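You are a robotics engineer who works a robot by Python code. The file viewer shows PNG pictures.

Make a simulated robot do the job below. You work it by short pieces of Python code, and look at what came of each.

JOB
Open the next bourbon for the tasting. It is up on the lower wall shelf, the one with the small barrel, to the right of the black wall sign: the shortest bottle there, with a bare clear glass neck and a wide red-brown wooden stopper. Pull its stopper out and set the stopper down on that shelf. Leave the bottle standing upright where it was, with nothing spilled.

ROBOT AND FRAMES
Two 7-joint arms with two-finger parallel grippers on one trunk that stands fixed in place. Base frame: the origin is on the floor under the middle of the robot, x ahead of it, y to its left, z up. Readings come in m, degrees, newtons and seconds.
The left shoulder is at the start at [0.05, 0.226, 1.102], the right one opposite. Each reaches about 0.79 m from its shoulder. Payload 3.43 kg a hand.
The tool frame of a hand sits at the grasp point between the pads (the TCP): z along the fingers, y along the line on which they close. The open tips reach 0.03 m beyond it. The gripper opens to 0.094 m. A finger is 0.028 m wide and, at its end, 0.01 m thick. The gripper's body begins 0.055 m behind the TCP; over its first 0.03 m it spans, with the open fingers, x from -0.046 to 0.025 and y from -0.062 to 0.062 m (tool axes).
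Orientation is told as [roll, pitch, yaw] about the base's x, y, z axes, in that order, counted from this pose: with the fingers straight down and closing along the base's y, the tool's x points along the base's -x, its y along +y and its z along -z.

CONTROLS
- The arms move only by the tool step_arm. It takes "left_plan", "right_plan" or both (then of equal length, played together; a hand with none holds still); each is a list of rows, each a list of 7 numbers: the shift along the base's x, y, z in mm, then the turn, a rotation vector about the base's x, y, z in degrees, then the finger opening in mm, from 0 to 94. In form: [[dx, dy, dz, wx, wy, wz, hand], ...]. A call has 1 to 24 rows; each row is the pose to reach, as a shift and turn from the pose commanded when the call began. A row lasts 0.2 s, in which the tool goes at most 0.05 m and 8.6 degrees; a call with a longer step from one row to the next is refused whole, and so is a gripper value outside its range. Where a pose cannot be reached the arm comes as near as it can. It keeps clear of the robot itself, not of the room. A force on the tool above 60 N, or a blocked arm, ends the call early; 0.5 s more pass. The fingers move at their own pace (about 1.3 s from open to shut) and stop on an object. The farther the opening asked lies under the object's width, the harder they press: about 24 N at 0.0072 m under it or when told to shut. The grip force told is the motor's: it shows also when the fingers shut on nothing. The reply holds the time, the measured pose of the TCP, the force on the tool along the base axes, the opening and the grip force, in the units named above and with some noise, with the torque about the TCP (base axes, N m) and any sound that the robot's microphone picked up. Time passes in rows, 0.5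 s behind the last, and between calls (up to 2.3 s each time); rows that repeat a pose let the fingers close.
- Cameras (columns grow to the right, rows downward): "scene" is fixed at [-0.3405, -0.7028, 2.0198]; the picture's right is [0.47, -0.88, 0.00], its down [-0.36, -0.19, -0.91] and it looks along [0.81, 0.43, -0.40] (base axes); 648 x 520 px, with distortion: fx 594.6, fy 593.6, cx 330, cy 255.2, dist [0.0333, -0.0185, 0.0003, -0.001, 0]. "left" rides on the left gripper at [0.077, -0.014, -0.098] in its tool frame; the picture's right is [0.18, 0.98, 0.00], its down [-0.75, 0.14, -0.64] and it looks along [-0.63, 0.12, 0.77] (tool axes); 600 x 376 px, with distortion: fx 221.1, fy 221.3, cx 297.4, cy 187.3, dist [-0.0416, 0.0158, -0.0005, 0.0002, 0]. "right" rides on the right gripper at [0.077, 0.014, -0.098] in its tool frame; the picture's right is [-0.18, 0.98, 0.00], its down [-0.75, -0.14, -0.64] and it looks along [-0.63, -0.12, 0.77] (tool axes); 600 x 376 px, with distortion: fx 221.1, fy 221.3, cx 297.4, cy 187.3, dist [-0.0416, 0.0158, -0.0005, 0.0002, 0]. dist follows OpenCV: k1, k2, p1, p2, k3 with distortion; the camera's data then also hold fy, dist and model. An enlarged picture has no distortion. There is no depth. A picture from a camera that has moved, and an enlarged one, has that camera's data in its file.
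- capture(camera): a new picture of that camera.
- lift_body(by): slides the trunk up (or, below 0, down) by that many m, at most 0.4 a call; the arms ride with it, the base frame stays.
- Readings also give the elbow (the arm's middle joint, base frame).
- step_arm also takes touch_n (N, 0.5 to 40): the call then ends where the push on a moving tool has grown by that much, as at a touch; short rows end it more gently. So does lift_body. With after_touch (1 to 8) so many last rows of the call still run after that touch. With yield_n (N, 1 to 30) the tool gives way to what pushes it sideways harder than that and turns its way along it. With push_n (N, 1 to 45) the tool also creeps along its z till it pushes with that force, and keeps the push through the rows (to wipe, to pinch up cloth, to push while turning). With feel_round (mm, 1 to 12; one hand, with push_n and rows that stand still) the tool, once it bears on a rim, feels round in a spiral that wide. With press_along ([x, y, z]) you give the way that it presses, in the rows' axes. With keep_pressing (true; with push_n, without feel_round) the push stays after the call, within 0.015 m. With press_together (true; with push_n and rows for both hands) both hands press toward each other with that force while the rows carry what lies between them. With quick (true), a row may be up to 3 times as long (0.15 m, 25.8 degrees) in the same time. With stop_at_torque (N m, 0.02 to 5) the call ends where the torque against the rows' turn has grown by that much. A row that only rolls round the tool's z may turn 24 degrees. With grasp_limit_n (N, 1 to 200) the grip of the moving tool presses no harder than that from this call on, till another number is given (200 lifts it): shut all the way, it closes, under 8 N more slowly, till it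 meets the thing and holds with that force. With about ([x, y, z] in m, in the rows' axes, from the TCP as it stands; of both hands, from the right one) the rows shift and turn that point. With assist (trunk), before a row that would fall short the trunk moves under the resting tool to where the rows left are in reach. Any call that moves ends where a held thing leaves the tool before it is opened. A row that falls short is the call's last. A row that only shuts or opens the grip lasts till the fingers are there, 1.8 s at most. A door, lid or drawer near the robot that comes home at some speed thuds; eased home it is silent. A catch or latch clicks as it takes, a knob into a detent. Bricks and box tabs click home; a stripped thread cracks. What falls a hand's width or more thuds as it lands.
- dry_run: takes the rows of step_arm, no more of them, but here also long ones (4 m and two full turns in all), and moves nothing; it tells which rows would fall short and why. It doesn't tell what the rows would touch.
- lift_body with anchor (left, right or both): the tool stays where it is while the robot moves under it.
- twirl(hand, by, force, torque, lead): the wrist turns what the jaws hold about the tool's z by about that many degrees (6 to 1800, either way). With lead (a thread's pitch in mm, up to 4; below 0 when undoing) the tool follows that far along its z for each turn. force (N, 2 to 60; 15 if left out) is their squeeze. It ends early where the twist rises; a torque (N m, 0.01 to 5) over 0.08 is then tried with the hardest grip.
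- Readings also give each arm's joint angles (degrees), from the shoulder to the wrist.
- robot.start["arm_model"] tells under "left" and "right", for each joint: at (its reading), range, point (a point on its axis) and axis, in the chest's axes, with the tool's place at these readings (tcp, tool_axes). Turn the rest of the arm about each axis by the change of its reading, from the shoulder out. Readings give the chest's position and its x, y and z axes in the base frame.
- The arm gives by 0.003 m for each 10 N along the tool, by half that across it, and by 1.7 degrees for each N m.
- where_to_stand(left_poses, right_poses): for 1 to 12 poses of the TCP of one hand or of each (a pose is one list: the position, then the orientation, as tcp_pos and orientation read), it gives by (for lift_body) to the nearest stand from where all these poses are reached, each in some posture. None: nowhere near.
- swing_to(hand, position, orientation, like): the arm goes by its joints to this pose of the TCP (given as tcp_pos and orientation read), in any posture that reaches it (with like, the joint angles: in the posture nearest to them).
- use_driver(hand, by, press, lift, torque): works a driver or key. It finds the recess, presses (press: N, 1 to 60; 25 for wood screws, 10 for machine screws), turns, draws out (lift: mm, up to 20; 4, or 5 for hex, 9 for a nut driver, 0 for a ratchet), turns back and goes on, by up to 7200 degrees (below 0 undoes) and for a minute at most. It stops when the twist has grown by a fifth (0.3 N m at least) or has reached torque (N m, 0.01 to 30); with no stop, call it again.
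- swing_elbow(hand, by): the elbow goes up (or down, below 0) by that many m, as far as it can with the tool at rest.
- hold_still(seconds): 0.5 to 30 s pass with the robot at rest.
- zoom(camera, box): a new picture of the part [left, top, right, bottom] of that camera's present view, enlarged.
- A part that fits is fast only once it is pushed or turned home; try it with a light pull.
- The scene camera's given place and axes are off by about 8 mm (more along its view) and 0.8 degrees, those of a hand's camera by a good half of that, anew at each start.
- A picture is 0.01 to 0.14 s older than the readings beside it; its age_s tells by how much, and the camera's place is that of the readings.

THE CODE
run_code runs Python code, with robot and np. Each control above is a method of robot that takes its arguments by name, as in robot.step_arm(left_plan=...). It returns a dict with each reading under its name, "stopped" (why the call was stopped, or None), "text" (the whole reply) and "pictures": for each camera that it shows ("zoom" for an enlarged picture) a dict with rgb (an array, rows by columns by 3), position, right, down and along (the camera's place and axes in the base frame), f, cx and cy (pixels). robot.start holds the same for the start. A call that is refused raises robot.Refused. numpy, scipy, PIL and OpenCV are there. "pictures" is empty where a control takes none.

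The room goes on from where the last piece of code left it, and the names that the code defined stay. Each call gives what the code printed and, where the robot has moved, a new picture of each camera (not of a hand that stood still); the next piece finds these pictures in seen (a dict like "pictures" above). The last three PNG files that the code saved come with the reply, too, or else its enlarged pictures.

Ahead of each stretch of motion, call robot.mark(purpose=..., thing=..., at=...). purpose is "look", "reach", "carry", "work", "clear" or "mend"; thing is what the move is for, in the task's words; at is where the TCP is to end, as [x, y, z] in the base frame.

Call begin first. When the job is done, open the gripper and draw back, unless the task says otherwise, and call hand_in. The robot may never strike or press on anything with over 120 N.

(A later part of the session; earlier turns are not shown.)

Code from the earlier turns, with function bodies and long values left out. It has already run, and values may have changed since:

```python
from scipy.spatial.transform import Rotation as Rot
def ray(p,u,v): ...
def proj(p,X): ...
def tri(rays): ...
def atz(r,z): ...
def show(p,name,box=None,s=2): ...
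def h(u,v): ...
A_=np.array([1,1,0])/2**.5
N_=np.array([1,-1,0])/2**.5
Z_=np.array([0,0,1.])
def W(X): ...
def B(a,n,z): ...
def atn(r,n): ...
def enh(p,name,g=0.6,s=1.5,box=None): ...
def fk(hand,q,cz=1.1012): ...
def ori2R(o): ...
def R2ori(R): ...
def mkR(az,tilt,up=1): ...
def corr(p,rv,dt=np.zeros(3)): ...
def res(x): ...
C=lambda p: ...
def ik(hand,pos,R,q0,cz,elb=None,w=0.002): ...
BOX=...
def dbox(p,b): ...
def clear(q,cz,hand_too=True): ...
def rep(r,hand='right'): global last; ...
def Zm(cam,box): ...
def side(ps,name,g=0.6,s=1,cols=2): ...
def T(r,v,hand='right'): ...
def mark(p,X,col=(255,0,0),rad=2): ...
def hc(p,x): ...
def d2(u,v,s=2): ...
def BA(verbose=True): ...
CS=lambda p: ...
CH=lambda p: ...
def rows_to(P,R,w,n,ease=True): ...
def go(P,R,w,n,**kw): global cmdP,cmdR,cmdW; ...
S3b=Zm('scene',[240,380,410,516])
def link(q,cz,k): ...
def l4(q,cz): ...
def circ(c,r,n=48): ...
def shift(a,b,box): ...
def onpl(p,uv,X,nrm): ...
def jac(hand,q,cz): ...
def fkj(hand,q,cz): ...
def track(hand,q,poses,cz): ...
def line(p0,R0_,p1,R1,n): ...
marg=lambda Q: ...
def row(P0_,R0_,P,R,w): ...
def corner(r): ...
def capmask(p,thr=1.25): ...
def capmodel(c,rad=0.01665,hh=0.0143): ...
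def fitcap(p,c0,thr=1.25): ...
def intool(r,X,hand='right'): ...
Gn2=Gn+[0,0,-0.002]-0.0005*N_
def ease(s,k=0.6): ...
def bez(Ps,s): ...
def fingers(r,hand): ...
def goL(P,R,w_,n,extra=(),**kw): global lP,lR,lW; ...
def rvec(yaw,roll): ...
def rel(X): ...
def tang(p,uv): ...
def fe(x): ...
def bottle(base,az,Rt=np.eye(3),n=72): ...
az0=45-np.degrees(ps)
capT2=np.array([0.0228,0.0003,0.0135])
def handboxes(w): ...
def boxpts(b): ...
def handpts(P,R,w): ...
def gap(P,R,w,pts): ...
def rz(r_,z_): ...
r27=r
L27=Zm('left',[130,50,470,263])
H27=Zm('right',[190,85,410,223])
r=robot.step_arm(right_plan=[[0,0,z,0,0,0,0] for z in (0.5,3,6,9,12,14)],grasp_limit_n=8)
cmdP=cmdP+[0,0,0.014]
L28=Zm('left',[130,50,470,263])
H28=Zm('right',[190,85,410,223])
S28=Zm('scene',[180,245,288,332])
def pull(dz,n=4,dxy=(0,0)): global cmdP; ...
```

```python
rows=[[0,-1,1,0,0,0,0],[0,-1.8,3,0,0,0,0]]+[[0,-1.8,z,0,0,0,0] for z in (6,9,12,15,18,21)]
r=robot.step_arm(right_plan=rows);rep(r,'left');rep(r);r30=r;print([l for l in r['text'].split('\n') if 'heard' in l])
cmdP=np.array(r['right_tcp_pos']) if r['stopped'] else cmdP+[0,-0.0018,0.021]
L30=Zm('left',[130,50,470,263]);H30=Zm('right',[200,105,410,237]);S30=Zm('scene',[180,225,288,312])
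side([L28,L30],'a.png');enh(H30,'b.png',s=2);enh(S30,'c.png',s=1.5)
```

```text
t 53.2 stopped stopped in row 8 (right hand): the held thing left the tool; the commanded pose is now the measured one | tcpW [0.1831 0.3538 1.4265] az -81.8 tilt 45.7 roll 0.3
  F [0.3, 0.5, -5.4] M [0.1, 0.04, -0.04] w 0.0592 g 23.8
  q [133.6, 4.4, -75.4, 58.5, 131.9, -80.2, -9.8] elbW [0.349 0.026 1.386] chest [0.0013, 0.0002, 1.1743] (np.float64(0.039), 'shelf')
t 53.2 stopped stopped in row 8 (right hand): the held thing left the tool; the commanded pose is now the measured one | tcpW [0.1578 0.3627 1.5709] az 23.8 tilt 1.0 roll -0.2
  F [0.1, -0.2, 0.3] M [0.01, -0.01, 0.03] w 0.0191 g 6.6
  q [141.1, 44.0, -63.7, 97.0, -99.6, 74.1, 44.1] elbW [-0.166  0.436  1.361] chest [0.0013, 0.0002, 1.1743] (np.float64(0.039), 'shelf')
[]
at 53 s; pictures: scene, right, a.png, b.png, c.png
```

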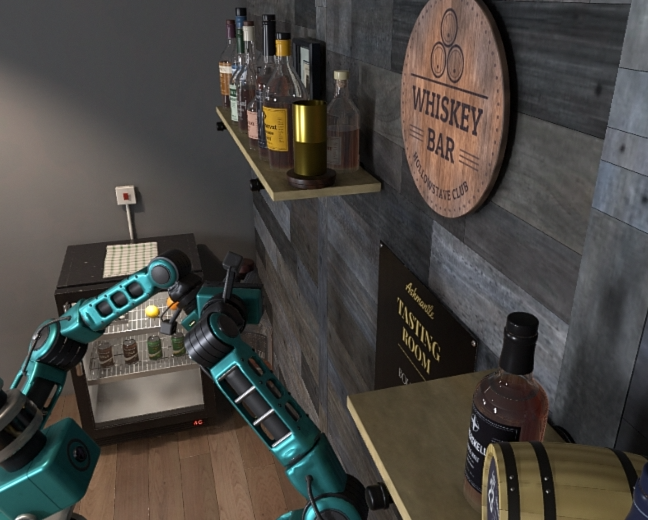

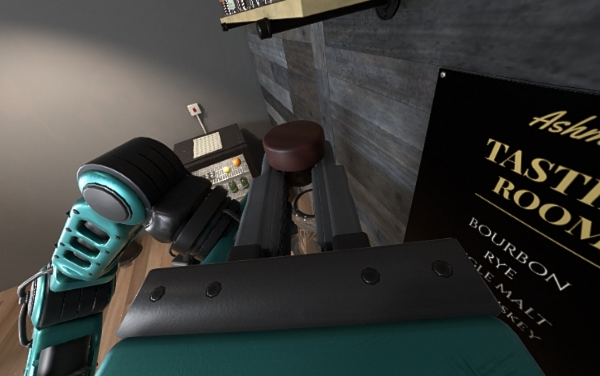

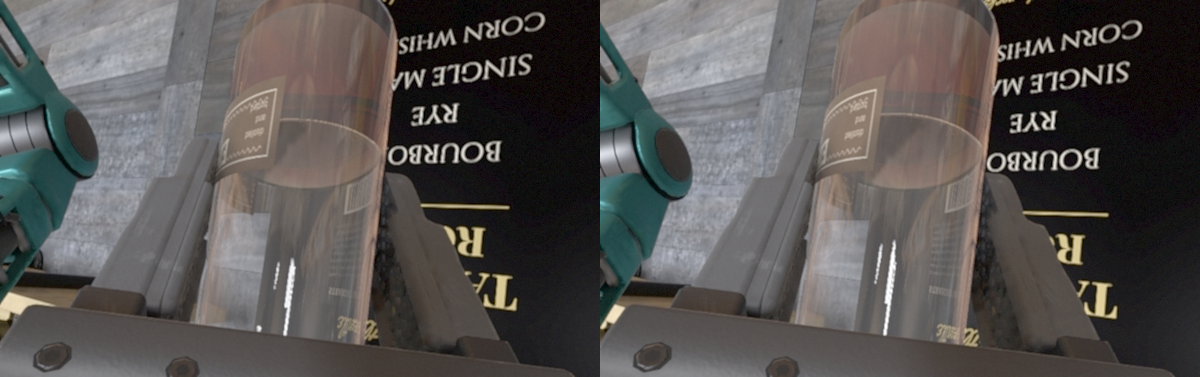

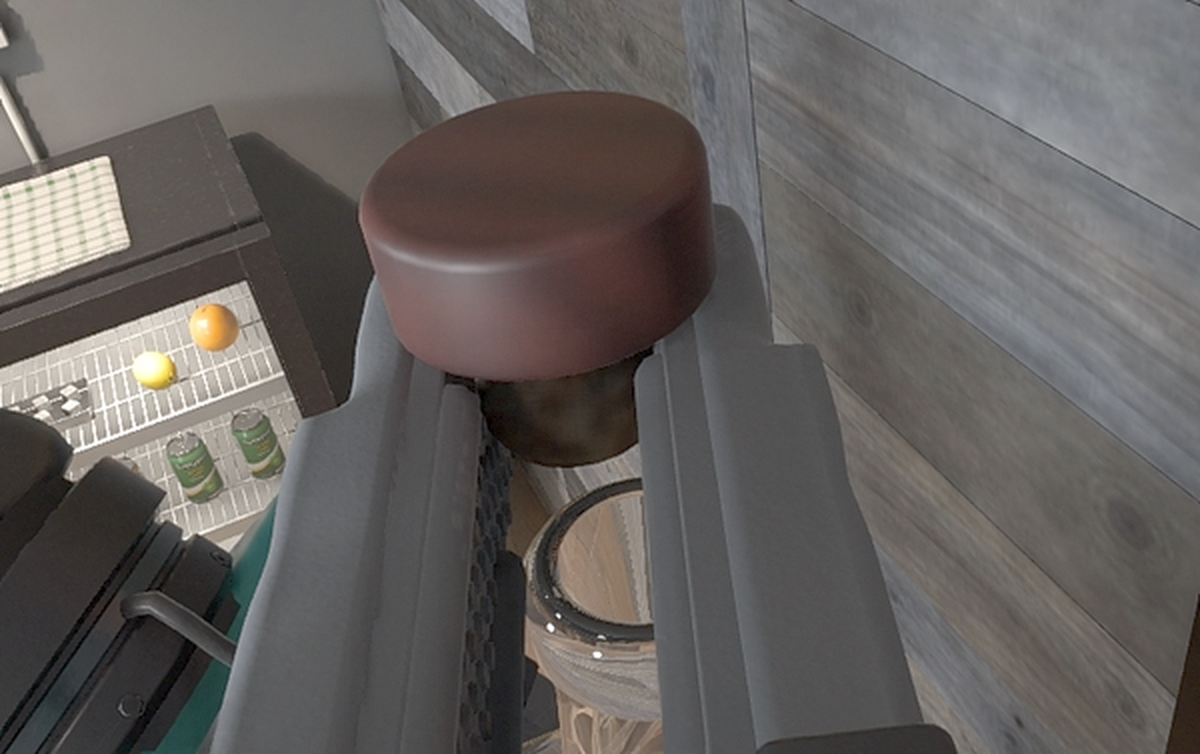

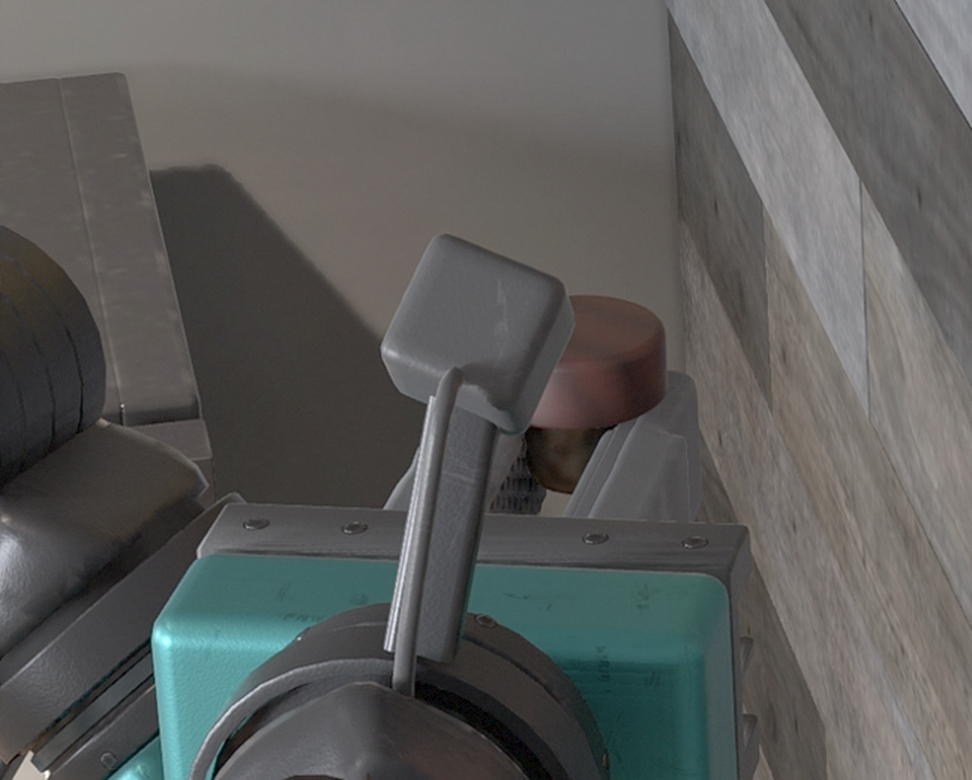

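```python
cmdP=np.array(r30['right_tcp_pos']);cmdR=ori2R(r30['right_orientation']);cz=r30['chest position'][2]
# bottle pose in the left hand
capL=intool(r27,T(r27,capT2)[0],'left');RrelL=ori2R(r27['left_orientation']).T@ori2R(r27['right_orientation'])
mouth=T(r30,capL,'left')[0];print('mouth',mouth)
OBS=np.vstack([bottle(mouth-[0,0,0.195],az0+76),circ(mouth,0.0155),handpts(np.array(r30['left_tcp_pos']),ori2R(r30['left_orientation']),0.059)[::3]])
def envgap(P,R,w_):
    pts=handpts(P,R,w_);Wp=np.stack([pts@A_,pts@N_,pts[:,2]],1)
    return min((round(float(np.linalg.norm(np.maximum(0,np.maximum(np.array(b[0])-Wp,Wp-np.array(b[1]))),axis=1).min()),3),k) for k,b in BOX2.items())
BOX2=dict(BOX);BOX2['shelf']=([-1.2,0.459,1.50],[-0.124,0.69,1.520])
for azp in [-40]:
    Pp=B(-0.195,0.505,1.566);n=24
    ctrl=[cmdP,cmdP+[0,-0.02,0.10],B(-0.12,0.50,1.69),Pp]
    rposes=[]
    for i in range(1,n+1):
        s=ease(i/n,0.5);ro=-180*np.clip((i-1.5)/(n-1.5),0,1)
        rposes.append((bez(ctrl,s),mkR(24+(azp-24)*s,1-s)@Rot.from_rotvec([0,0,np.radians(ro)]).as_matrix()))
    QR=track('right',r30['right_joint angles'],rposes,cz)
    for i in range(0,n): print(i,W(rposes[i][0]).round(3),QR[i].round(0),clear(QR[i],cz,False)[0],gap(*rposes[i],0.019,OBS)[0],envgap(*rposes[i],0.019))
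    print([round(np.degrees(Rot.from_matrix(b[1]@a[1].T).magnitude()),1) for a,b in zip(rposes,rposes[1:])])
```

```text
mouth [ 0.38206782 -0.1424195   1.54878101]
0 [0.156 0.364 1.578] [ 142.   43.  -64.   96. -100.   75.   44.] 0.038 (0.014, 'fin1') (0.153, 'upper')
1 [0.154 0.366 1.586] [ 144.   42.  -65.   94. -101.   77.   40.] 0.037 (0.0211, 'fin-1') (0.152, 'upper')
2 [0.149 0.368 1.594] [ 145.   41.  -66.   92. -101.   78.   32.] 0.037 (0.0267, 'fin-1') (0.153, 'upper')
3 [0.143 0.372 1.603] [ 147.   40.  -67.   90. -102.   80.   23.] 0.038 (0.0327, 'fin-1') (0.156, 'upper')
4 [0.134 0.377 1.612] [ 149.   40.  -68.   88. -103.   81.   14.] 0.04 (0.0407, 'fin-1') (0.16, 'upper')
5 [0.122 0.383 1.621] [ 151.   39.  -69.   86. -103.   83.    6.] 0.042 (0.0504, 'tip-1') (0.166, 'upper')
6 [0.108 0.39  1.63 ] [ 153.   40.  -70.   84. -104.   85.   -4.] 0.044 (0.0648, 'tip-1') (0.175, 'upper')
7 [0.091 0.398 1.637] [ 155.   40.  -72.   82. -104.   87.  -13.] 0.046 (0.0838, 'tip-1') (0.175, 'shelf')
8 [0.072 0.407 1.643] [ 157.   40.  -73.   81. -105.   89.  -22.] 0.048 (0.101, 'tip-1') (0.165, 'shelf')
9 [0.051 0.417 1.648] [ 159.   41.  -74.   80. -106.   90.  -32.] 0.043 (0.119, 'tip-1') (0.152, 'shelf')
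10 [0.028 0.427 1.651] [ 161.   43.  -76.   79. -107.   92.  -41.] 0.038 (0.1405, 'tip-1') (0.14, 'shelf')
11 [0.004 0.437 1.652] [ 163.   44.  -77.   78. -108.   93.  -51.] 0.032 (0.1536, 'cam') (0.124, 'shelf')
12 [-0.02   0.448  1.652] [ 165.   46.  -78.   78. -110.   95.  -61.] 0.027 (0.1578, 'cam') (0.105, 'shelf')
13 [-0.044  0.458  1.65 ] [ 167.   48.  -80.   79. -111.   96.  -70.] 0.023 (0.1684, 'cam') (0.092, 'shelf')
14 [-0.068  0.467  1.646] [ 168.   50.  -82.   80. -113.   97.  -79.] 0.019 (0.1843, 'cam') (0.085, 'shelf')
15 [-0.09   0.475  1.64 ] [ 170.   52.  -83.   81. -114.   98.  -89.] 0.017 (0.1951, 'cam') (0.072, 'shelf')
16 [-0.111  0.483  1.633] [ 172.   55.  -85.   83. -116.   99.  -97.] 0.016 (0.2032, 'cam') (0.061, 'shelf')
17 [-0.13   0.489  1.624] [ 173.   57.  -86.   85. -118.  100. -106.] 0.016 (0.2158, 'cam') (0.052, 'shelf')
18 [-0.146  0.494  1.615] [ 174.   59.  -88.   87. -119.  101. -114.] 0.019 (0.2273, 'cam') (0.044, 'shelf')
19 [-0.16   0.498  1.605] [ 176.   62.  -89.   89. -121.  102. -122.] 0.023 (0.238, 'cam') (0.037, 'shelf')
20 [-0.172  0.501  1.594] [ 177.   64.  -91.   92. -122.  103. -130.] 0.026 (0.2516, 'cam') (0.031, 'shelf')
21 [-0.182  0.503  1.584] [ 178.   66.  -92.   94. -124.  104. -138.] 0.028 (0.2673, 'cam') (0.026, 'shelf')
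22 [-0.189  0.504  1.574] [ 179.   67.  -93.   97. -125.  104. -146.] 0.03 (0.2844, 'cam') (0.023, 'shelf')
23 [-0.195  0.505  1.566] [ 180.   69.  -95.   99. -126.  105. -154.] 0.032 (0.2936, 'housing') (0.013, 'pipe')
[np.float64(4.4), np.float64(8.2), np.float64(8.3), np.float64(8.4), np.float64(8.4), np.float64(8.5), np.float64(8.5), np.float64(8.6), np.float64(8.6), np.float64(8.6), np.float64(8.6), np.float64(8.6), np.float64(8.6), np.float64(8.6), np.float64(8.6), np.float64(8.5), np.float64(8.5), np.float64(8.4), np.float64(8.4), np.float64(8.3), np.float64(8.3), np.float64(8.2), np.float64(8.1)]
at 53 s; pictures: none, as the robot has not moved
```

```python
def trackc(hand,q,poses,cz,j1max=165):
    q=np.array(q,float);out=[]
    for pos,Rt in poses:
        for it in range(5):
            p,R,J=fkj(hand,q,cz);e=np.concatenate([pos-p,Rot.from_matrix(Rt@R.T).as_rotvec()])
            dq=np.degrees(J.T@np.linalg.solve(J@J.T+1e-6*np.eye(6),e))
            if q[0]+dq[0]>j1max:
                d0=j1max-q[0];dq=np.concatenate([[d0],np.degrees(np.linalg.solve(J[:,1:],e-J[:,0]*np.radians(d0)))])
            q=q+dq
        out.append(q.copy())
    return np.array(out)
azp=-40;Pp=B(-0.183,0.503,1.564);n=24
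ctrl=[cmdP,cmdP+[-0.01,-0.03,0.045],B(-0.13,0.485,1.625),Pp]
rposes=[]
for i in range(1,n+1):
    s=ease(i/n,0.5);ro=-180*np.clip((i-1.0)/(n-1.0),0,1)
    rposes.append((bez(ctrl,s),mkR(23.8+(azp-23.8)*ease(i/n,0.3),1-s)@Rot.from_rotvec([0,0,np.radians(ro)]).as_matrix()))
QR=trackc('right',r30['right_joint angles'],rposes,cz);QR2=trackc('right',r30['right_joint angles'],rposes,cz,155)
for i in range(0,n): print(i,W(rposes[i][0]).round(3),QR[i].round(0),clear(QR[i],cz,False)[0],clear(QR2[i],cz,False)[0],gap(*rposes[i],0.019,OBS)[0],envgap(*rposes[i],0.019))
print(QR2[-1].round(0),max(np.degrees(Rot.from_matrix(b[1]@a[1].T).magnitude()) for a,b in zip(rposes,rposes[1:])))
def rowsc(P0_,R0_,poses,ws):
    out=[];prev=np.zeros(3)
    for (p,R),w_ in zip(poses,ws):
        q=row(P0_,R0_,p,R,w_);v=np.array(q[3:6]);a=np.linalg.norm(v)
        if a>1e-6:
            alt=v*(a-360)/a
            if np.linalg.norm(alt-prev)<np.linalg.norm(v-prev): v=alt
        prev=v;out.append(q[:3]+[float(x) for x in v]+[float(w_)])
    return out
rp=rowsc(cmdP,cmdR,rposes,[0]*n);print(np.round(rp[-2:],1))
print(robot.dry_run(right_plan=rp)['text'])
Rp=rposes[-1][1]
print(robot.dry_run(right_plan=rowsc(cmdP,cmdR,rposes[1:]+[(Pp-[0,0,0.018],Rp)],[0]*n))['text'])
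```

```text
0 [0.155 0.364 1.574] [ 142.   43.  -64.   97. -101.   76.   45.] 0.039 0.039 (0.0102, 'fin1') (0.155, 'upper')
1 [0.152 0.366 1.578] [ 144.   43.  -65.   96. -101.   77.   38.] 0.04 0.04 (0.0118, 'tip-1') (0.156, 'upper')
2 [0.146 0.368 1.581] [ 145.   43.  -67.   96. -102.   79.   30.] 0.04 0.04 (0.0135, 'tip-1') (0.159, 'upper')
3 [0.138 0.372 1.586] [ 147.   43.  -68.   95. -103.   80.   23.] 0.042 0.042 (0.0156, 'tip-1') (0.164, 'shelf')
4 [0.128 0.376 1.59 ] [ 149.   43.  -69.   94. -103.   82.   15.] 0.043 0.043 (0.0178, 'tip-1') (0.165, 'shelf')
5 [0.116 0.381 1.594] [ 150.   43.  -70.   94. -104.   84.    7.] 0.044 0.044 (0.0275, 'tip-1') (0.164, 'shelf')
6 [0.101 0.388 1.597] [ 152.   44.  -71.   94. -104.   86.   -1.] 0.046 0.046 (0.0438, 'tip-1') (0.163, 'shelf')
7 [0.083 0.395 1.601] [ 154.   45.  -72.   93. -105.   88.  -10.] 0.047 0.047 (0.0584, 'tip-1') (0.154, 'shelf')
8 [0.064 0.403 1.603] [ 156.   47.  -73.   93. -105.   90.  -19.] 0.042 0.043 (0.0761, 'tip-1') (0.144, 'shelf')
9 [0.042 0.412 1.605] [ 158.   48.  -74.   93. -106.   92.  -28.] 0.036 0.039 (0.0983, 'tip-1') (0.128, 'shelf')
10 [0.02  0.422 1.607] [ 159.   50.  -75.   92. -107.   94.  -37.] 0.03 0.034 (0.1235, 'tip-1') (0.11, 'shelf')
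11 [-0.003  0.431  1.607] [ 161.   52.  -76.   92. -107.   96.  -47.] 0.025 0.028 (0.1439, 'cam') (0.095, 'shelf')
12 [-0.027  0.441  1.607] [ 163.   53.  -77.   92. -109.   97.  -57.] 0.021 0.023 (0.1543, 'cam') (0.074, 'shelf')
13 [-0.05   0.451  1.606] [ 165.   55.  -78.   92. -110.   98.  -66.] 0.018 0.017 (0.1687, 'cam') (0.057, 'shelf')
14 [-0.072  0.46   1.604] [ 165.   57.  -77.   92. -112.  101.  -76.] 0.016 0.013 (0.1797, 'cam') (0.052, 'shelf')
15 [-0.093  0.468  1.601] [ 165.   59.  -76.   93. -115.  102.  -86.] 0.016 0.011 (0.1884, 'cam') (0.046, 'shelf')
16 [-0.112  0.476  1.597] [ 165.   60.  -76.   93. -117.  104.  -96.] 0.018 0.012 (0.2006, 'cam') (0.037, 'shelf')
17 [-0.129  0.482  1.593] [ 165.   62.  -75.   94. -120.  105. -105.] 0.02 0.014 (0.2095, 'cam') (0.029, 'shelf')
18 [-0.143  0.488  1.588] [ 165.   63.  -75.   95. -122.  106. -114.] 0.021 0.014 (0.2191, 'cam') (0.023, 'shelf')
19 [-0.156  0.493  1.583] [ 165.   64.  -75.   96. -124.  107. -123.] 0.021 0.014 (0.2311, 'cam') (0.019, 'shelf')
20 [-0.166  0.497  1.578] [ 165.   65.  -75.   97. -126.  108. -131.] 0.022 0.016 (0.2447, 'cam') (0.017, 'shelf')
21 [-0.173  0.5    1.573] [ 165.   66.  -76.   98. -128.  108. -140.] 0.023 0.017 (0.2594, 'cam') (0.016, 'shelf')
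22 [-0.179  0.502  1.568] [ 165.   67.  -76.   99. -130.  109. -147.] 0.023 0.018 (0.2744, 'cam') (0.017, 'shelf')
23 [-0.183  0.503  1.564] [ 165.   68.  -77.  100. -131.  110. -155.] 0.024 0.019 (0.2813, 'housing') (0.02, 'shelf')
[ 155.   67.  -64.  100. -136.  113. -158.] 8.376704354265396
[[-140.  -336.3   -2.7 -171.5   21.3   -4.6    0. ]
 [-141.8 -340.2   -6.9 -177.8   25.3    1.4    0. ]]
every row is in reach
every row is in reach
at 53 s; pictures: scene
```

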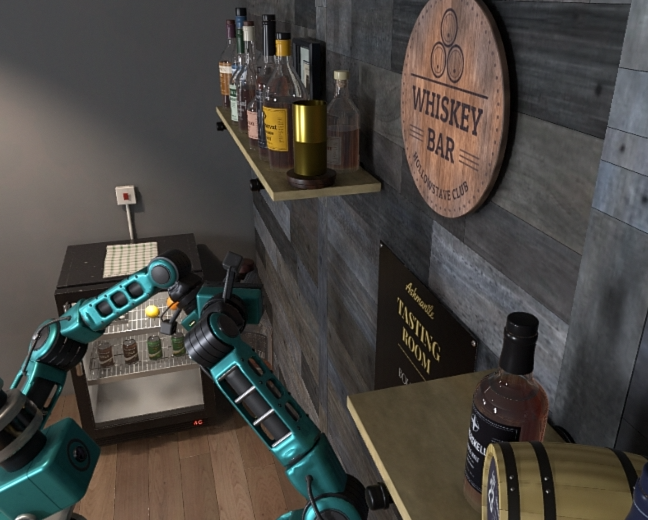

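```python
for z in (1.478,1.486): print(W(atz(ray(CS(S3b),*d2(738,675,1.5)),z)).round(3),W(atz(ray(CS(S3b),*d2(822,660,1.5)),z)).round(3))
print('shelf underside',W(onpl(CS(S3b),d2(612,157,1.5),B(-0.1247,0.46,1.52),A_)).round(3))
for cn,pw in [(0.485,1),(0.465,1),(0.475,0.8),(0.465,0.8)]:
    ctrl=[cmdP,cmdP+[-0.01,-0.03,0.045],B(-0.13,cn,1.615),Pp];rposes=[]
    for i in range(1,n+1):
        s=ease(i/n,0.5);ro=-180*np.clip((i-1.0)/(n-1.0),0,1)
        rposes.append((bez(ctrl,s),mkR(23.8+(azp-23.8)*ease(i/n,0.3)**pw,1-s)@Rot.from_rotvec([0,0,np.radians(ro)]).as_matrix()))
    QR=trackc('right',r30['right_joint angles'],rposes,cz,160)
    print(cn,pw,min(clear(q,cz,False) for q in QR),QR[:,5].max().round(0),min(envgap(*p,0.019) for p in rposes),max(np.degrees(Rot.from_matrix(b[1]@a[1].T).magnitude()) for a,b in zip(rposes,rposes[1:])))
```

```text
[-0.261  0.443  1.478] [-0.262  0.461  1.478]
[-0.268  0.44   1.486] [-0.269  0.458  1.486]
shelf underside [-0.125  0.459  1.501]
0.485 1 (np.float64(0.014), 'pipe') 111.0 (0.015, 'shelf') 8.376704354265396
0.465 1 (np.float64(0.016), 'pipe') 111.0 (0.017, 'shelf') 8.376704354265396
0.475 0.8 (np.float64(0.016), 'pipe') 111.0 (0.016, 'shelf') 8.392148762214878
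0.465 0.8 (np.float64(0.017), 'pipe') 111.0 (0.017, 'shelf') 8.392148762214878
at 53 s; pictures: none, as the robot has not moved
```

```python
rp=rowsc(cmdP,cmdR,rposes,[0]*n);Rp=rposes[-1][1];out_poses=[(cmdP.copy(),cmdR.copy())]+rposes
print(robot.dry_run(right_plan=rp)['text'])
robot.mark(purpose='carry',thing='wooden stopper: set it down on the shelf',at=list(map(float,Pp-[0,0,0.016])))
r=robot.step_arm(right_plan=rp);rep(r,'left');rep(r);r31=r;print([l for l in r['text'].split('\n') if 'heard' in l])
cmdP,cmdR=Pp.copy(),Rp
H31=Zm('right',[200,105,410,237]);S31=Zm('scene',[300,370,430,474])
enh(H31,'a.png',s=1.5);enh(S31,'b.png',s=2)
```

```text
every row is in reach
t 58.4 stopped None | tcpW [0.1828 0.3536 1.4267] az -81.8 tilt 45.7 roll 0.3
  F [-0.2, -0.8, -6.5] M [0.12, -0.02, 0.02] w 0.0592 g 24.0
  q [133.6, 4.4, -75.3, 58.6, 131.9, -80.2, -9.7] elbW [0.351 0.026 1.389] chest [0.0012, 0.0001, 1.1745] (np.float64(0.021), 'pipe')
t 58.4 stopped None | tcpW [-0.1836  0.505   1.5653] az -40.2 tilt 0.2 roll -0.2
  F [0.1, 0.1, 0.3] M [0.01, 0.0, -0.03] w 0.0191 g 6.0
  q [160.9, 67.4, -71.7, 99.7, -133.2, 110.9, -156.6] elbW [-0.291  0.415  1.305] chest [0.0012, 0.0001, 1.1745] (np.float64(0.021), 'pipe')
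[]
at 58 s; pictures: scene, right, a.png, b.png
```

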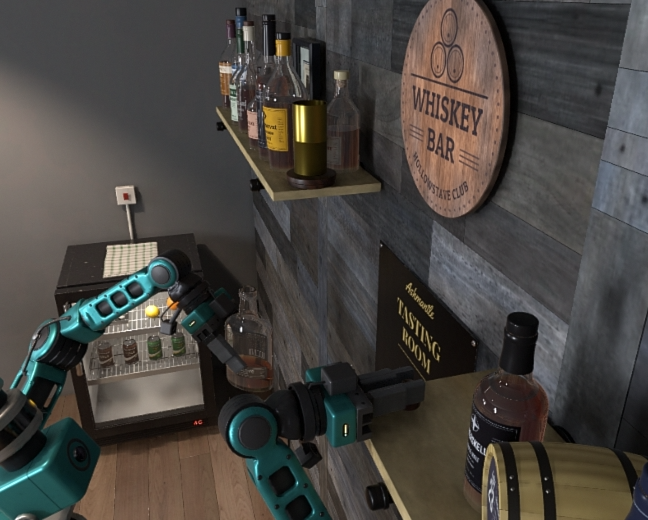

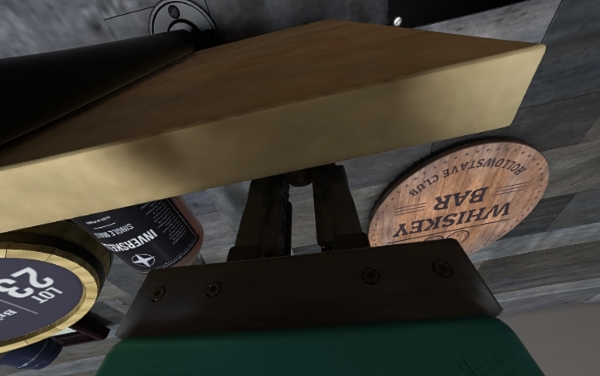

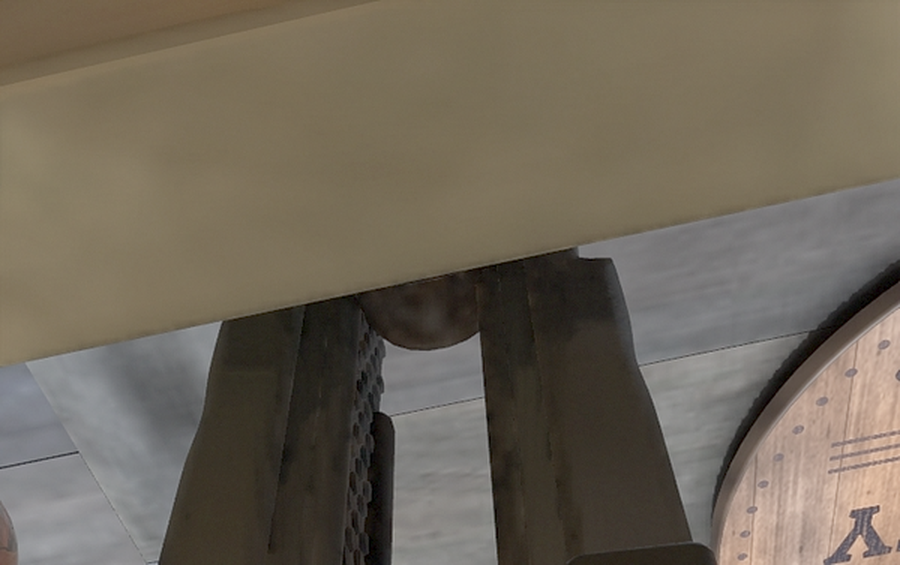

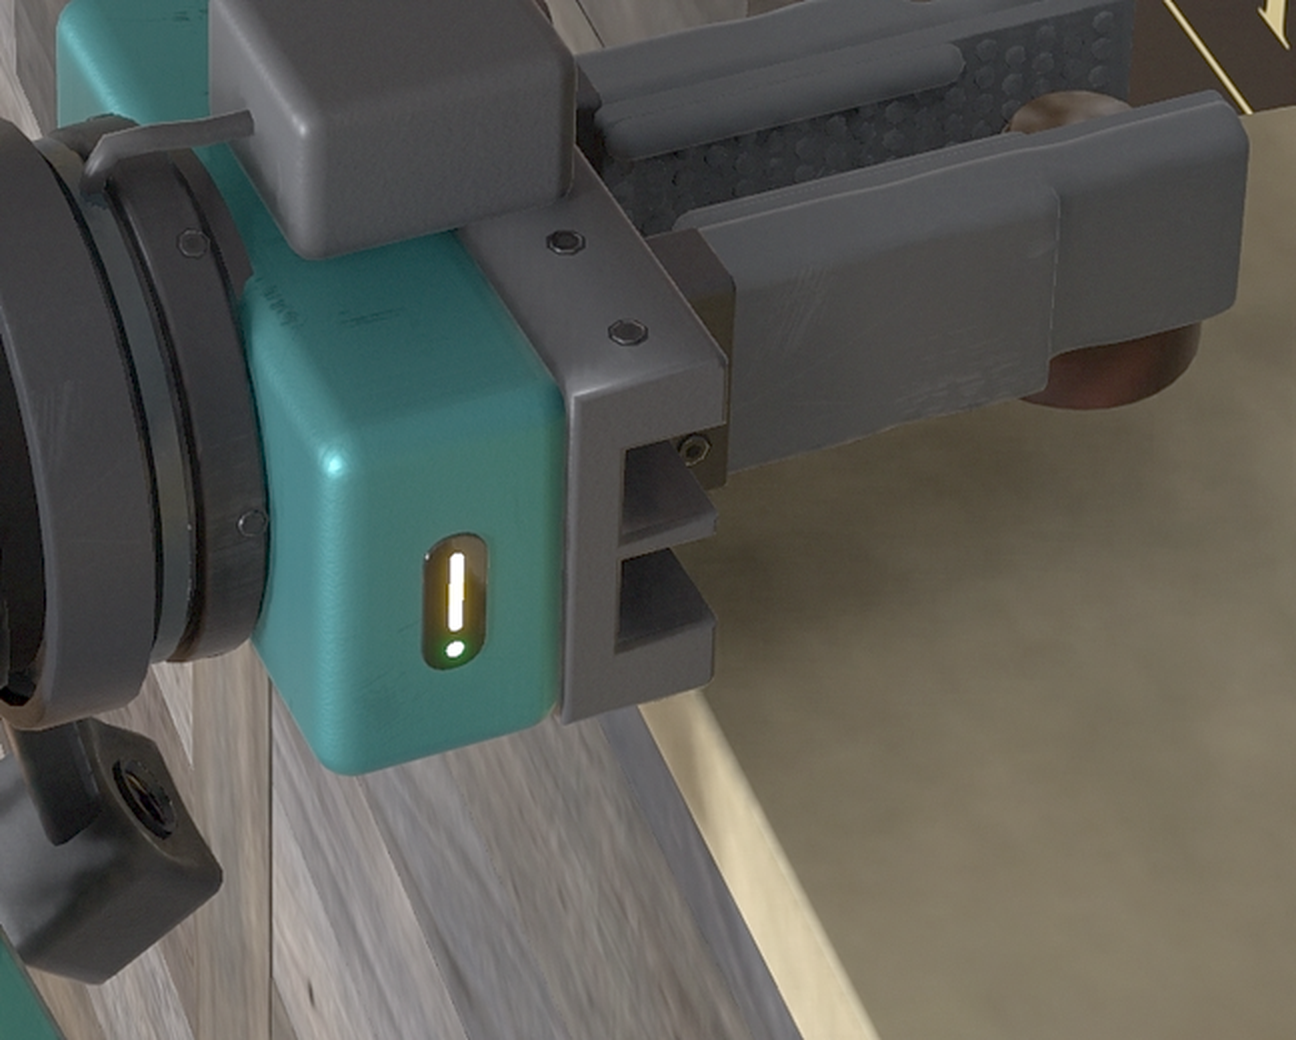

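```python
r=robot.step_arm(right_plan=[[0,0,-z,0,0,0,0] for z in (4,8,11,13,14.5,16,17.5,19,20.5,22)],touch_n=3);rep(r);r32=r
S32=Zm('scene',[330,375,438,462]);enh(S32,'b.png',s=2)
```

```text
t 60.8 stopped stopped in row 10 (right hand): the force on the tool changed by as much as was asked; the commanded pose now lies on the row's line, as far along as the tool got | tcpW [-0.1824  0.5044  1.5483] az -40.3 tilt 0.1 roll 0.1
  F [-0.5, 0.7, 1.3] M [-0.03, 0.0, 0.01] w 0.0191 g 6.8
  q [159.7, 70.2, -71.2, 104.1, -132.2, 111.4, -154.5] elbW [-0.297  0.419  1.289] chest [0.0012, 0.0003, 1.1744] (np.float64(0.027), 'pipe')
at 61 s; pictures: scene, right, b.png
```

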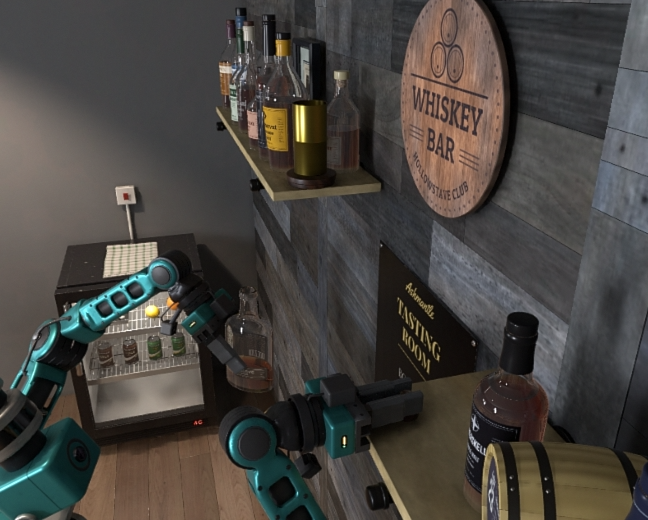

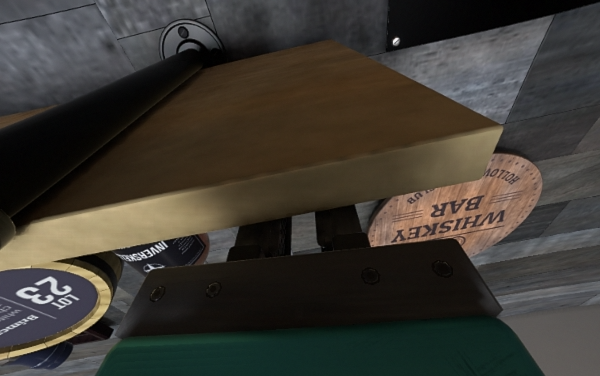

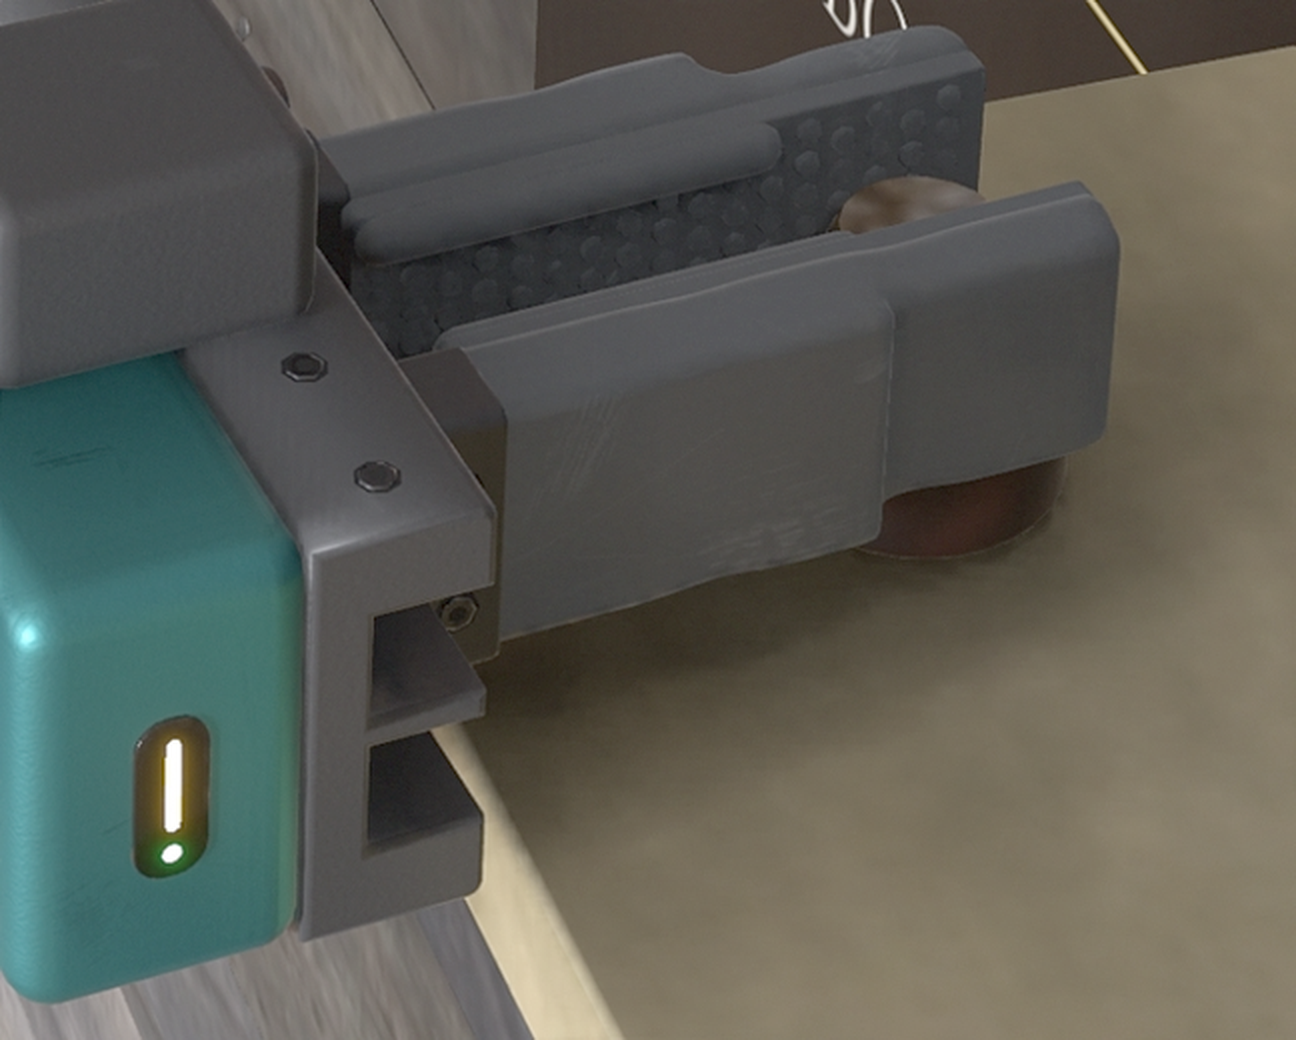

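```python
cmdP=np.array(r32['right_tcp_pos']);cmdR=Rp
mouth=T(r32,capL,'left')[0]
Rb=ori2R(r32['left_orientation'])@ori2R(r27['left_orientation']).T;up_b=Rb@Z_;print(mouth,up_b)
OBSb=np.vstack([bottle(mouth-0.195*up_b,az0+76,Rb),circ(mouth,0.0155)]);OBSl=handpts(np.array(r32['left_tcp_pos']),ori2R(r32['left_orientation']),0.059)
stp=T(r32,[0.0285,0,0.015])[0];print('stopper',W(stp));STP=np.vstack([circ(stp+[0,0,0.014],0.017),circ(stp+[0,0,0.033],0.01)])
Rm=mkR(24,1);Gb=mouth-0.020*up_b-0.0135*Rm[:,2];Gpre=Gb-0.05*Rm[:,2]+[0,0,0.008]
for w_ in (0.044,0.04,0.03): print(w_,gap(Gb,Rm,w_,OBSl)[:2])
Pu=cmdP+[0,0,0.028];n=24
ctrl=[Pu,B(-0.14,0.465,1.625),Gpre+[-0.02,-0.07,0.045],Gpre];rposes=[]
for i in range(1,n+1):
    s=ease(i/n,0.5);ro=-180*(1-np.clip(i/(n-1.0),0,1))
    rposes.append((bez(ctrl,s),mkR(24+(azp-24)*ease(1-i/n,0.3)**0.8,s)@Rot.from_rotvec([0,0,np.radians(ro)]).as_matrix()))
QR=trackc('right',r32['right_joint angles'],[(Pu,Rp)]+rposes,cz,162)[1:]
for i in range(0,n): print(i,W(rposes[i][0]).round(3),QR[i].round(0),clear(QR[i],cz,False)[0],gap(*rposes[i],0.044,OBSb)[0],gap(*rposes[i],0.044,OBSl[::3])[0],gap(*rposes[i],0.044,STP)[0][0],envgap(*rposes[i],0.044))
print(max(np.degrees(Rot.from_matrix(b[1]@a[1].T).magnitude()) for a,b in zip([(Pu,Rp)]+rposes,rposes)))
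print(robot.dry_run(right_plan=rowsc(cmdP,cmdR,rposes,[44]*n))['text'])
```

```text
[ 0.38153431 -0.1427268   1.54774271] [ 6.47834298e-04 -1.40023871e-02  9.99901752e-01]
stopper [-0.18117825  0.51935725  1.519779  ]
0.044 [(0.0056, 'tip-1'), (0.0077, 'fin-1')]
0.04 [(0.0065, 'tip-1'), (0.0091, 'fin-1')]
0.03 [(0.0099, 'tip-1'), (0.0124, 'fin-1')]
0 [-0.179  0.502  1.58 ] [ 160.   65.  -70.   96. -133.  111. -150.] 0.018 (0.275, 'cam') (0.2861, 'cam') 0.0115 (0.028, 'shelf')
1 [-0.175  0.498  1.583] [ 160.   64.  -68.   95. -132.  111. -142.] 0.017 (0.2607, 'cam') (0.2746, 'cam') 0.0099 (0.027, 'shelf')
2 [-0.169  0.494  1.587] [ 159.   63.  -66.   95. -131.  111. -135.] 0.016 (0.2474, 'cam') (0.2639, 'cam') 0.0079 (0.026, 'shelf')
3 [-0.161  0.489  1.59 ] [ 158.   62.  -65.   94. -130.  111. -127.] 0.016 (0.2356, 'cam') (0.2545, 'cam') 0.0081 (0.028, 'shelf')
4 [-0.152  0.483  1.593] [ 157.   60.  -63.   94. -129.  112. -118.] 0.016 (0.2257, 'cam') (0.2473, 'cam') 0.0135 (0.032, 'shelf')
5 [-0.141  0.476  1.595] [ 156.   59.  -61.   93. -128.  112. -110.] 0.014 (0.218, 'cam') (0.2411, 'cam') 0.026 (0.037, 'shelf')
6 [-0.128  0.469  1.597] [ 155.   58.  -59.   93. -126.  112. -101.] 0.013 (0.2106, 'cam') (0.232, 'cam') 0.0363 (0.038, 'shelf')
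7 [-0.114  0.461  1.598] [ 154.   56.  -57.   94. -125.  113.  -91.] 0.013 (0.2014, 'cam') (0.2241, 'cam') 0.0516 (0.038, 'shelf')
8 [-0.098  0.452  1.598] [ 152.   55.  -55.   94. -124.  113.  -82.] 0.016 (0.1952, 'cam') (0.215, 'cam') 0.0716 (0.045, 'shelf')
9 [-0.081  0.443  1.597] [ 150.   53.  -53.   95. -123.  113.  -72.] 0.02 (0.189, 'cam') (0.199, 'cam') 0.0918 (0.049, 'shelf')
10 [-0.063  0.434  1.595] [ 148.   51.  -52.   96. -122.  113.  -62.] 0.025 (0.179, 'cam') (0.1843, 'cam') 0.1142 (0.062, 'shelf')
11 [-0.044  0.425  1.592] [ 146.   50.  -50.   97. -120.  113.  -52.] 0.033 (0.1695, 'cam') (0.1737, 'cam') 0.1268 (0.079, 'shelf')
12 [-0.026  0.415  1.588] [ 144.   48.  -48.   98. -120.  113.  -42.] 0.042 (0.1554, 'tip-1') (0.1668, 'cam') 0.1416 (0.085, 'shelf')
13 [-0.007  0.406  1.584] [ 142.   46.  -46.  100. -119.  112.  -33.] 0.048 (0.1302, 'tip-1') (0.1616, 'cam') 0.1549 (0.098, 'shelf')
14 [0.011 0.397 1.579] [ 140.   45.  -44.  101. -118.  112.  -23.] 0.048 (0.1065, 'tip-1') (0.1486, 'tip-1') 0.1654 (0.109, 'shelf')
15 [0.028 0.389 1.574] [ 138.   43.  -42.  102. -118.  111.  -13.] 0.049 (0.085, 'tip-1') (0.1272, 'tip-1') 0.1777 (0.118, 'shelf')
16 [0.044 0.381 1.569] [ 135.   42.  -41.  103. -117.  110.   -4.] 0.049 (0.0661, 'tip-1') (0.1084, 'tip-1') 0.1912 (0.128, 'shelf')
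17 [0.058 0.374 1.563] [ 133.   40.  -39.  105. -117.  109.    4.] 0.051 (0.0506, 'tip-1') (0.0924, 'tip-1') 0.1971 (0.137, 'shelf')
18 [0.071 0.368 1.558] [ 131.   39.  -37.  106. -117.  108.   13.] 0.052 (0.0391, 'tip-1') (0.0776, 'tip-1') 0.201 (0.14, 'shelf')
19 [0.082 0.362 1.553] [ 128.   38.  -35.  107. -116.  107.   21.] 0.055 (0.0318, 'tip-1') (0.0623, 'tip-1') 0.2046 (0.142, 'shelf')
20 [0.091 0.358 1.548] [ 126.   37.  -33.  107. -116.  106.   29.] 0.059 (0.0276, 'tip-1') (0.0496, 'tip-1') 0.2089 (0.144, 'shelf')
21 [0.099 0.354 1.544] [ 123.   36.  -31.  108. -115.  104.   36.] 0.063 (0.0245, 'tip-1') (0.0408, 'tip-1') 0.2135 (0.148, 'shelf')
22 [0.105 0.35  1.54 ] [ 121.   35.  -28.  109. -114.  103.   43.] 0.067 (0.0232, 'tip-1') (0.0351, 'tip-1') 0.2177 (0.151, 'shelf')
23 [0.11  0.348 1.537] [ 119.   35.  -26.  109. -112.  101.   42.] 0.068 (0.0242, 'tip1') (0.0303, 'tip-1') 0.2095 (0.15, 'shelf')
8.395738362104337
every row is in reach
at 61 s; pictures: scene
```

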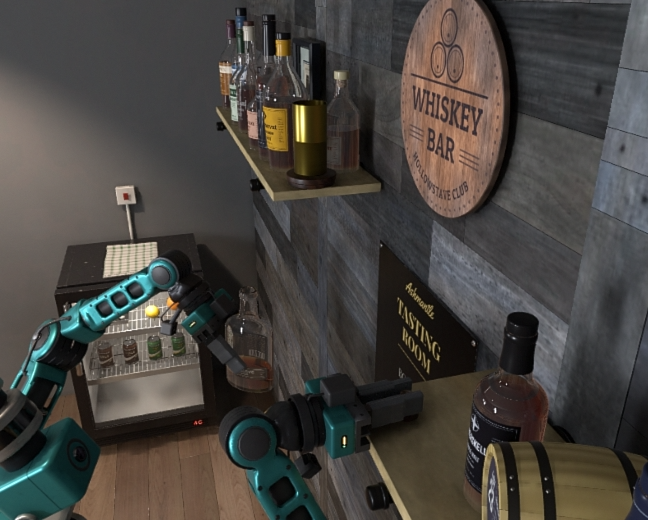

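```python
def swivel(q,pos,R,j1):
    q=np.array(q,float)
    for it in range(30):
        p,Rq,J=fkj('right',q,cz);e=np.concatenate([pos-p,Rot.from_matrix(R@Rq.T).as_rotvec()]);d0=np.clip(j1-q[0],-2,2)
        q=q+np.concatenate([[d0],np.degrees(np.linalg.solve(J[:,1:],e-J[:,0]*np.radians(d0)))])
    return q
Gset=Gn2+(-0.005)*A_   # 5 mm further onto the shelf
def backpath(P0_,n=22):
    ctrl=[P0_,B(0.13,0.48,1.66),B(-0.03,0.57,1.715),Gset+[0,0,0.010]]
    return [(bez(ctrl,ease(i/n,0.85)),mkR(-52+76*ease(1-i/n,0.85)**1.15,1)) for i in range(1,n+1)]
for j1 in (140,145,150):
    qg=swivel(r27['right_joint angles'],Gb,Rm,j1);Q=trackc('right',qg,backpath(Gb),cz)
    qp=track('right',qg,line(Gb,Rm,Gpre,Rm,4),cz)[-1]
    print(j1,qg.round(0),'pre',qp.round(0),'end',Q[-1].round(0),min(clear(q,cz,False) for q in Q))
qg=swivel(r27['right_joint angles'],Gb,Rm,147);qp=track('right',qg,line(Gb,Rm,Gpre,Rm,4),cz)[-1]
Pu=cmdP+[0,0,0.035]
qu=trackc('right',r32['right_joint angles'],line(cmdP,Rp,Pu,Rp,3),cz)[-1];print(qu.round(0),qp.round(0))
for t in np.linspace(0,1,21):
    q=qu+(qp-qu)*t;p,R,_=fk('right',q,cz)
    print(round(t,2),W(p).round(3),clear(q,cz,False)[0],gap(p,R,0.044,OBSb)[0],gap(p,R,0.044,OBSl[::3])[0][0],gap(p,R,0.044,STP)[0][0],envgap(p,R,0.044))
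```

```text
140 [ 140.   50.  -67.  108. -100.   70.   49.] pre [144.  54. -64. 109. -94.  75.  48.] end [ 162.   32.  -94.   30. -140.   77.   15.] (np.float64(0.013), 'shelf')
145 [145.  51. -74. 108. -98.  67.  50.] pre [149.  55. -71. 109. -92.  72.  48.] end [ 163.   32.  -99.   30. -136.   76.   16.] (np.float64(0.016), 'shelf')
150 [150.  52. -80. 108. -96.  63.  50.] pre [154.  56. -77. 109. -90.  69.  48.] end [ 164.   32. -103.   30. -132.   75.   16.] (np.float64(0.018), 'shelf')
[ 162.   64.  -72.   95. -134.  110. -158.] [151.  55. -73. 109. -91.  71.  48.]
0.0 [-0.182  0.504  1.583] 0.016 (0.2867, 'housing') 0.2995 0.0204 (0.025, 'pipe')
0.05 [-0.166  0.502  1.587] 0.017 (0.2628, 'cam') 0.2759 0.0161 (0.034, 'shelf')
0.1 [-0.149  0.498  1.59 ] 0.017 (0.2373, 'cam') 0.2537 0.0124 (0.029, 'shelf')
0.15 [-0.132  0.494  1.592] 0.018 (0.2144, 'cam') 0.234 0.0204 (0.025, 'shelf')
0.2 [-0.116  0.49   1.594] 0.019 (0.1949, 'cam') 0.2177 0.0372 (0.022, 'shelf')
0.25 [-0.099  0.484  1.594] 0.021 (0.1801, 'cam') 0.206 0.0505 (0.022, 'shelf')
0.3 [-0.082  0.479  1.595] 0.022 (0.1705, 'cam') 0.1953 0.0657 (0.026, 'shelf')
0.35 [-0.066  0.472  1.594] 0.022 (0.1602, 'cam') 0.1844 0.0738 (0.033, 'shelf')
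0.4 [-0.049  0.465  1.593] 0.023 (0.1538, 'cam') 0.1748 0.0878 (0.035, 'shelf')
0.45 [-0.033  0.458  1.591] 0.024 (0.1457, 'cam') 0.1626 0.1039 (0.045, 'shelf')
0.5 [-0.017  0.45   1.589] 0.026 (0.1416, 'cam') 0.1493 0.1142 (0.063, 'shelf')
0.55 [-0.002  0.442  1.586] 0.027 (0.1373, 'cam') 0.1423 0.128 (0.07, 'shelf')
0.6 [0.013 0.433 1.582] 0.029 (0.1233, 'tip-1') 0.1417 0.1425 (0.081, 'shelf')
0.65 [0.027 0.423 1.578] 0.031 (0.1006, 'tip-1') 0.144 0.151 (0.093, 'shelf')
0.7 [0.041 0.414 1.573] 0.033 (0.0795, 'tip-1') 0.129 0.1599 (0.1, 'shelf')
0.75 [0.054 0.403 1.568] 0.035 (0.0602, 'tip-1') 0.1101 0.1667 (0.108, 'shelf')
0.8 [0.067 0.393 1.562] 0.038 (0.0438, 'tip-1') 0.0933 0.1735 (0.112, 'shelf')
0.85 [0.078 0.382 1.556] 0.041 (0.0315, 'tip-1') 0.0763 0.1816 (0.119, 'shelf')
0.9 [0.09  0.371 1.55 ] 0.044 (0.0249, 'tip-1') 0.0569 0.191 (0.127, 'shelf')
0.95 [0.1   0.359 1.544] 0.046 (0.0223, 'tip-1') 0.041 0.2011 (0.137, 'shelf')
1.0 [0.11  0.348 1.537] 0.049 (0.0242, 'tip1') 0.0303 0.2095 (0.15, 'shelf')
at 61 s; pictures: none, as the robot has not moved
```

```python
Pu=cmdP+[0,0,0.042]
robot.mark(purpose='clear',thing='wooden stopper on the shelf',at=list(map(float,Pu)))
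r=robot.step_arm(right_plan=[[0,0,0,0,0,0,46]]+[[0,0,z,0,0,0,46] for z in (6,18,33,42)],grasp_limit_n=200);rep(r);r33=r;print([l for l in r['text'].split('\n') if 'heard' in l])
cmdP=Pu.copy();cmdW=46
S33=Zm('scene',[350,360,458,447]);enh(S33,'b.png',s=1.5)
```

```text
t 62.9 stopped None | tcpW [-0.1845  0.5042  1.5888] az -40.2 tilt 0.2 roll 0.1
  F [-0.5, 0.4, -0.1] M [0.0, 0.0, -0.01] w 0.0462 g 0.1
  q [161.8, 63.2, -71.3, 93.6, -134.9, 110.5, -158.7] elbW [-0.28   0.409  1.326] chest [0.0012, 0.0002, 1.1745] (np.float64(0.015), 'pipe')
[]
at 63 s; pictures: scene, right, b.png
```

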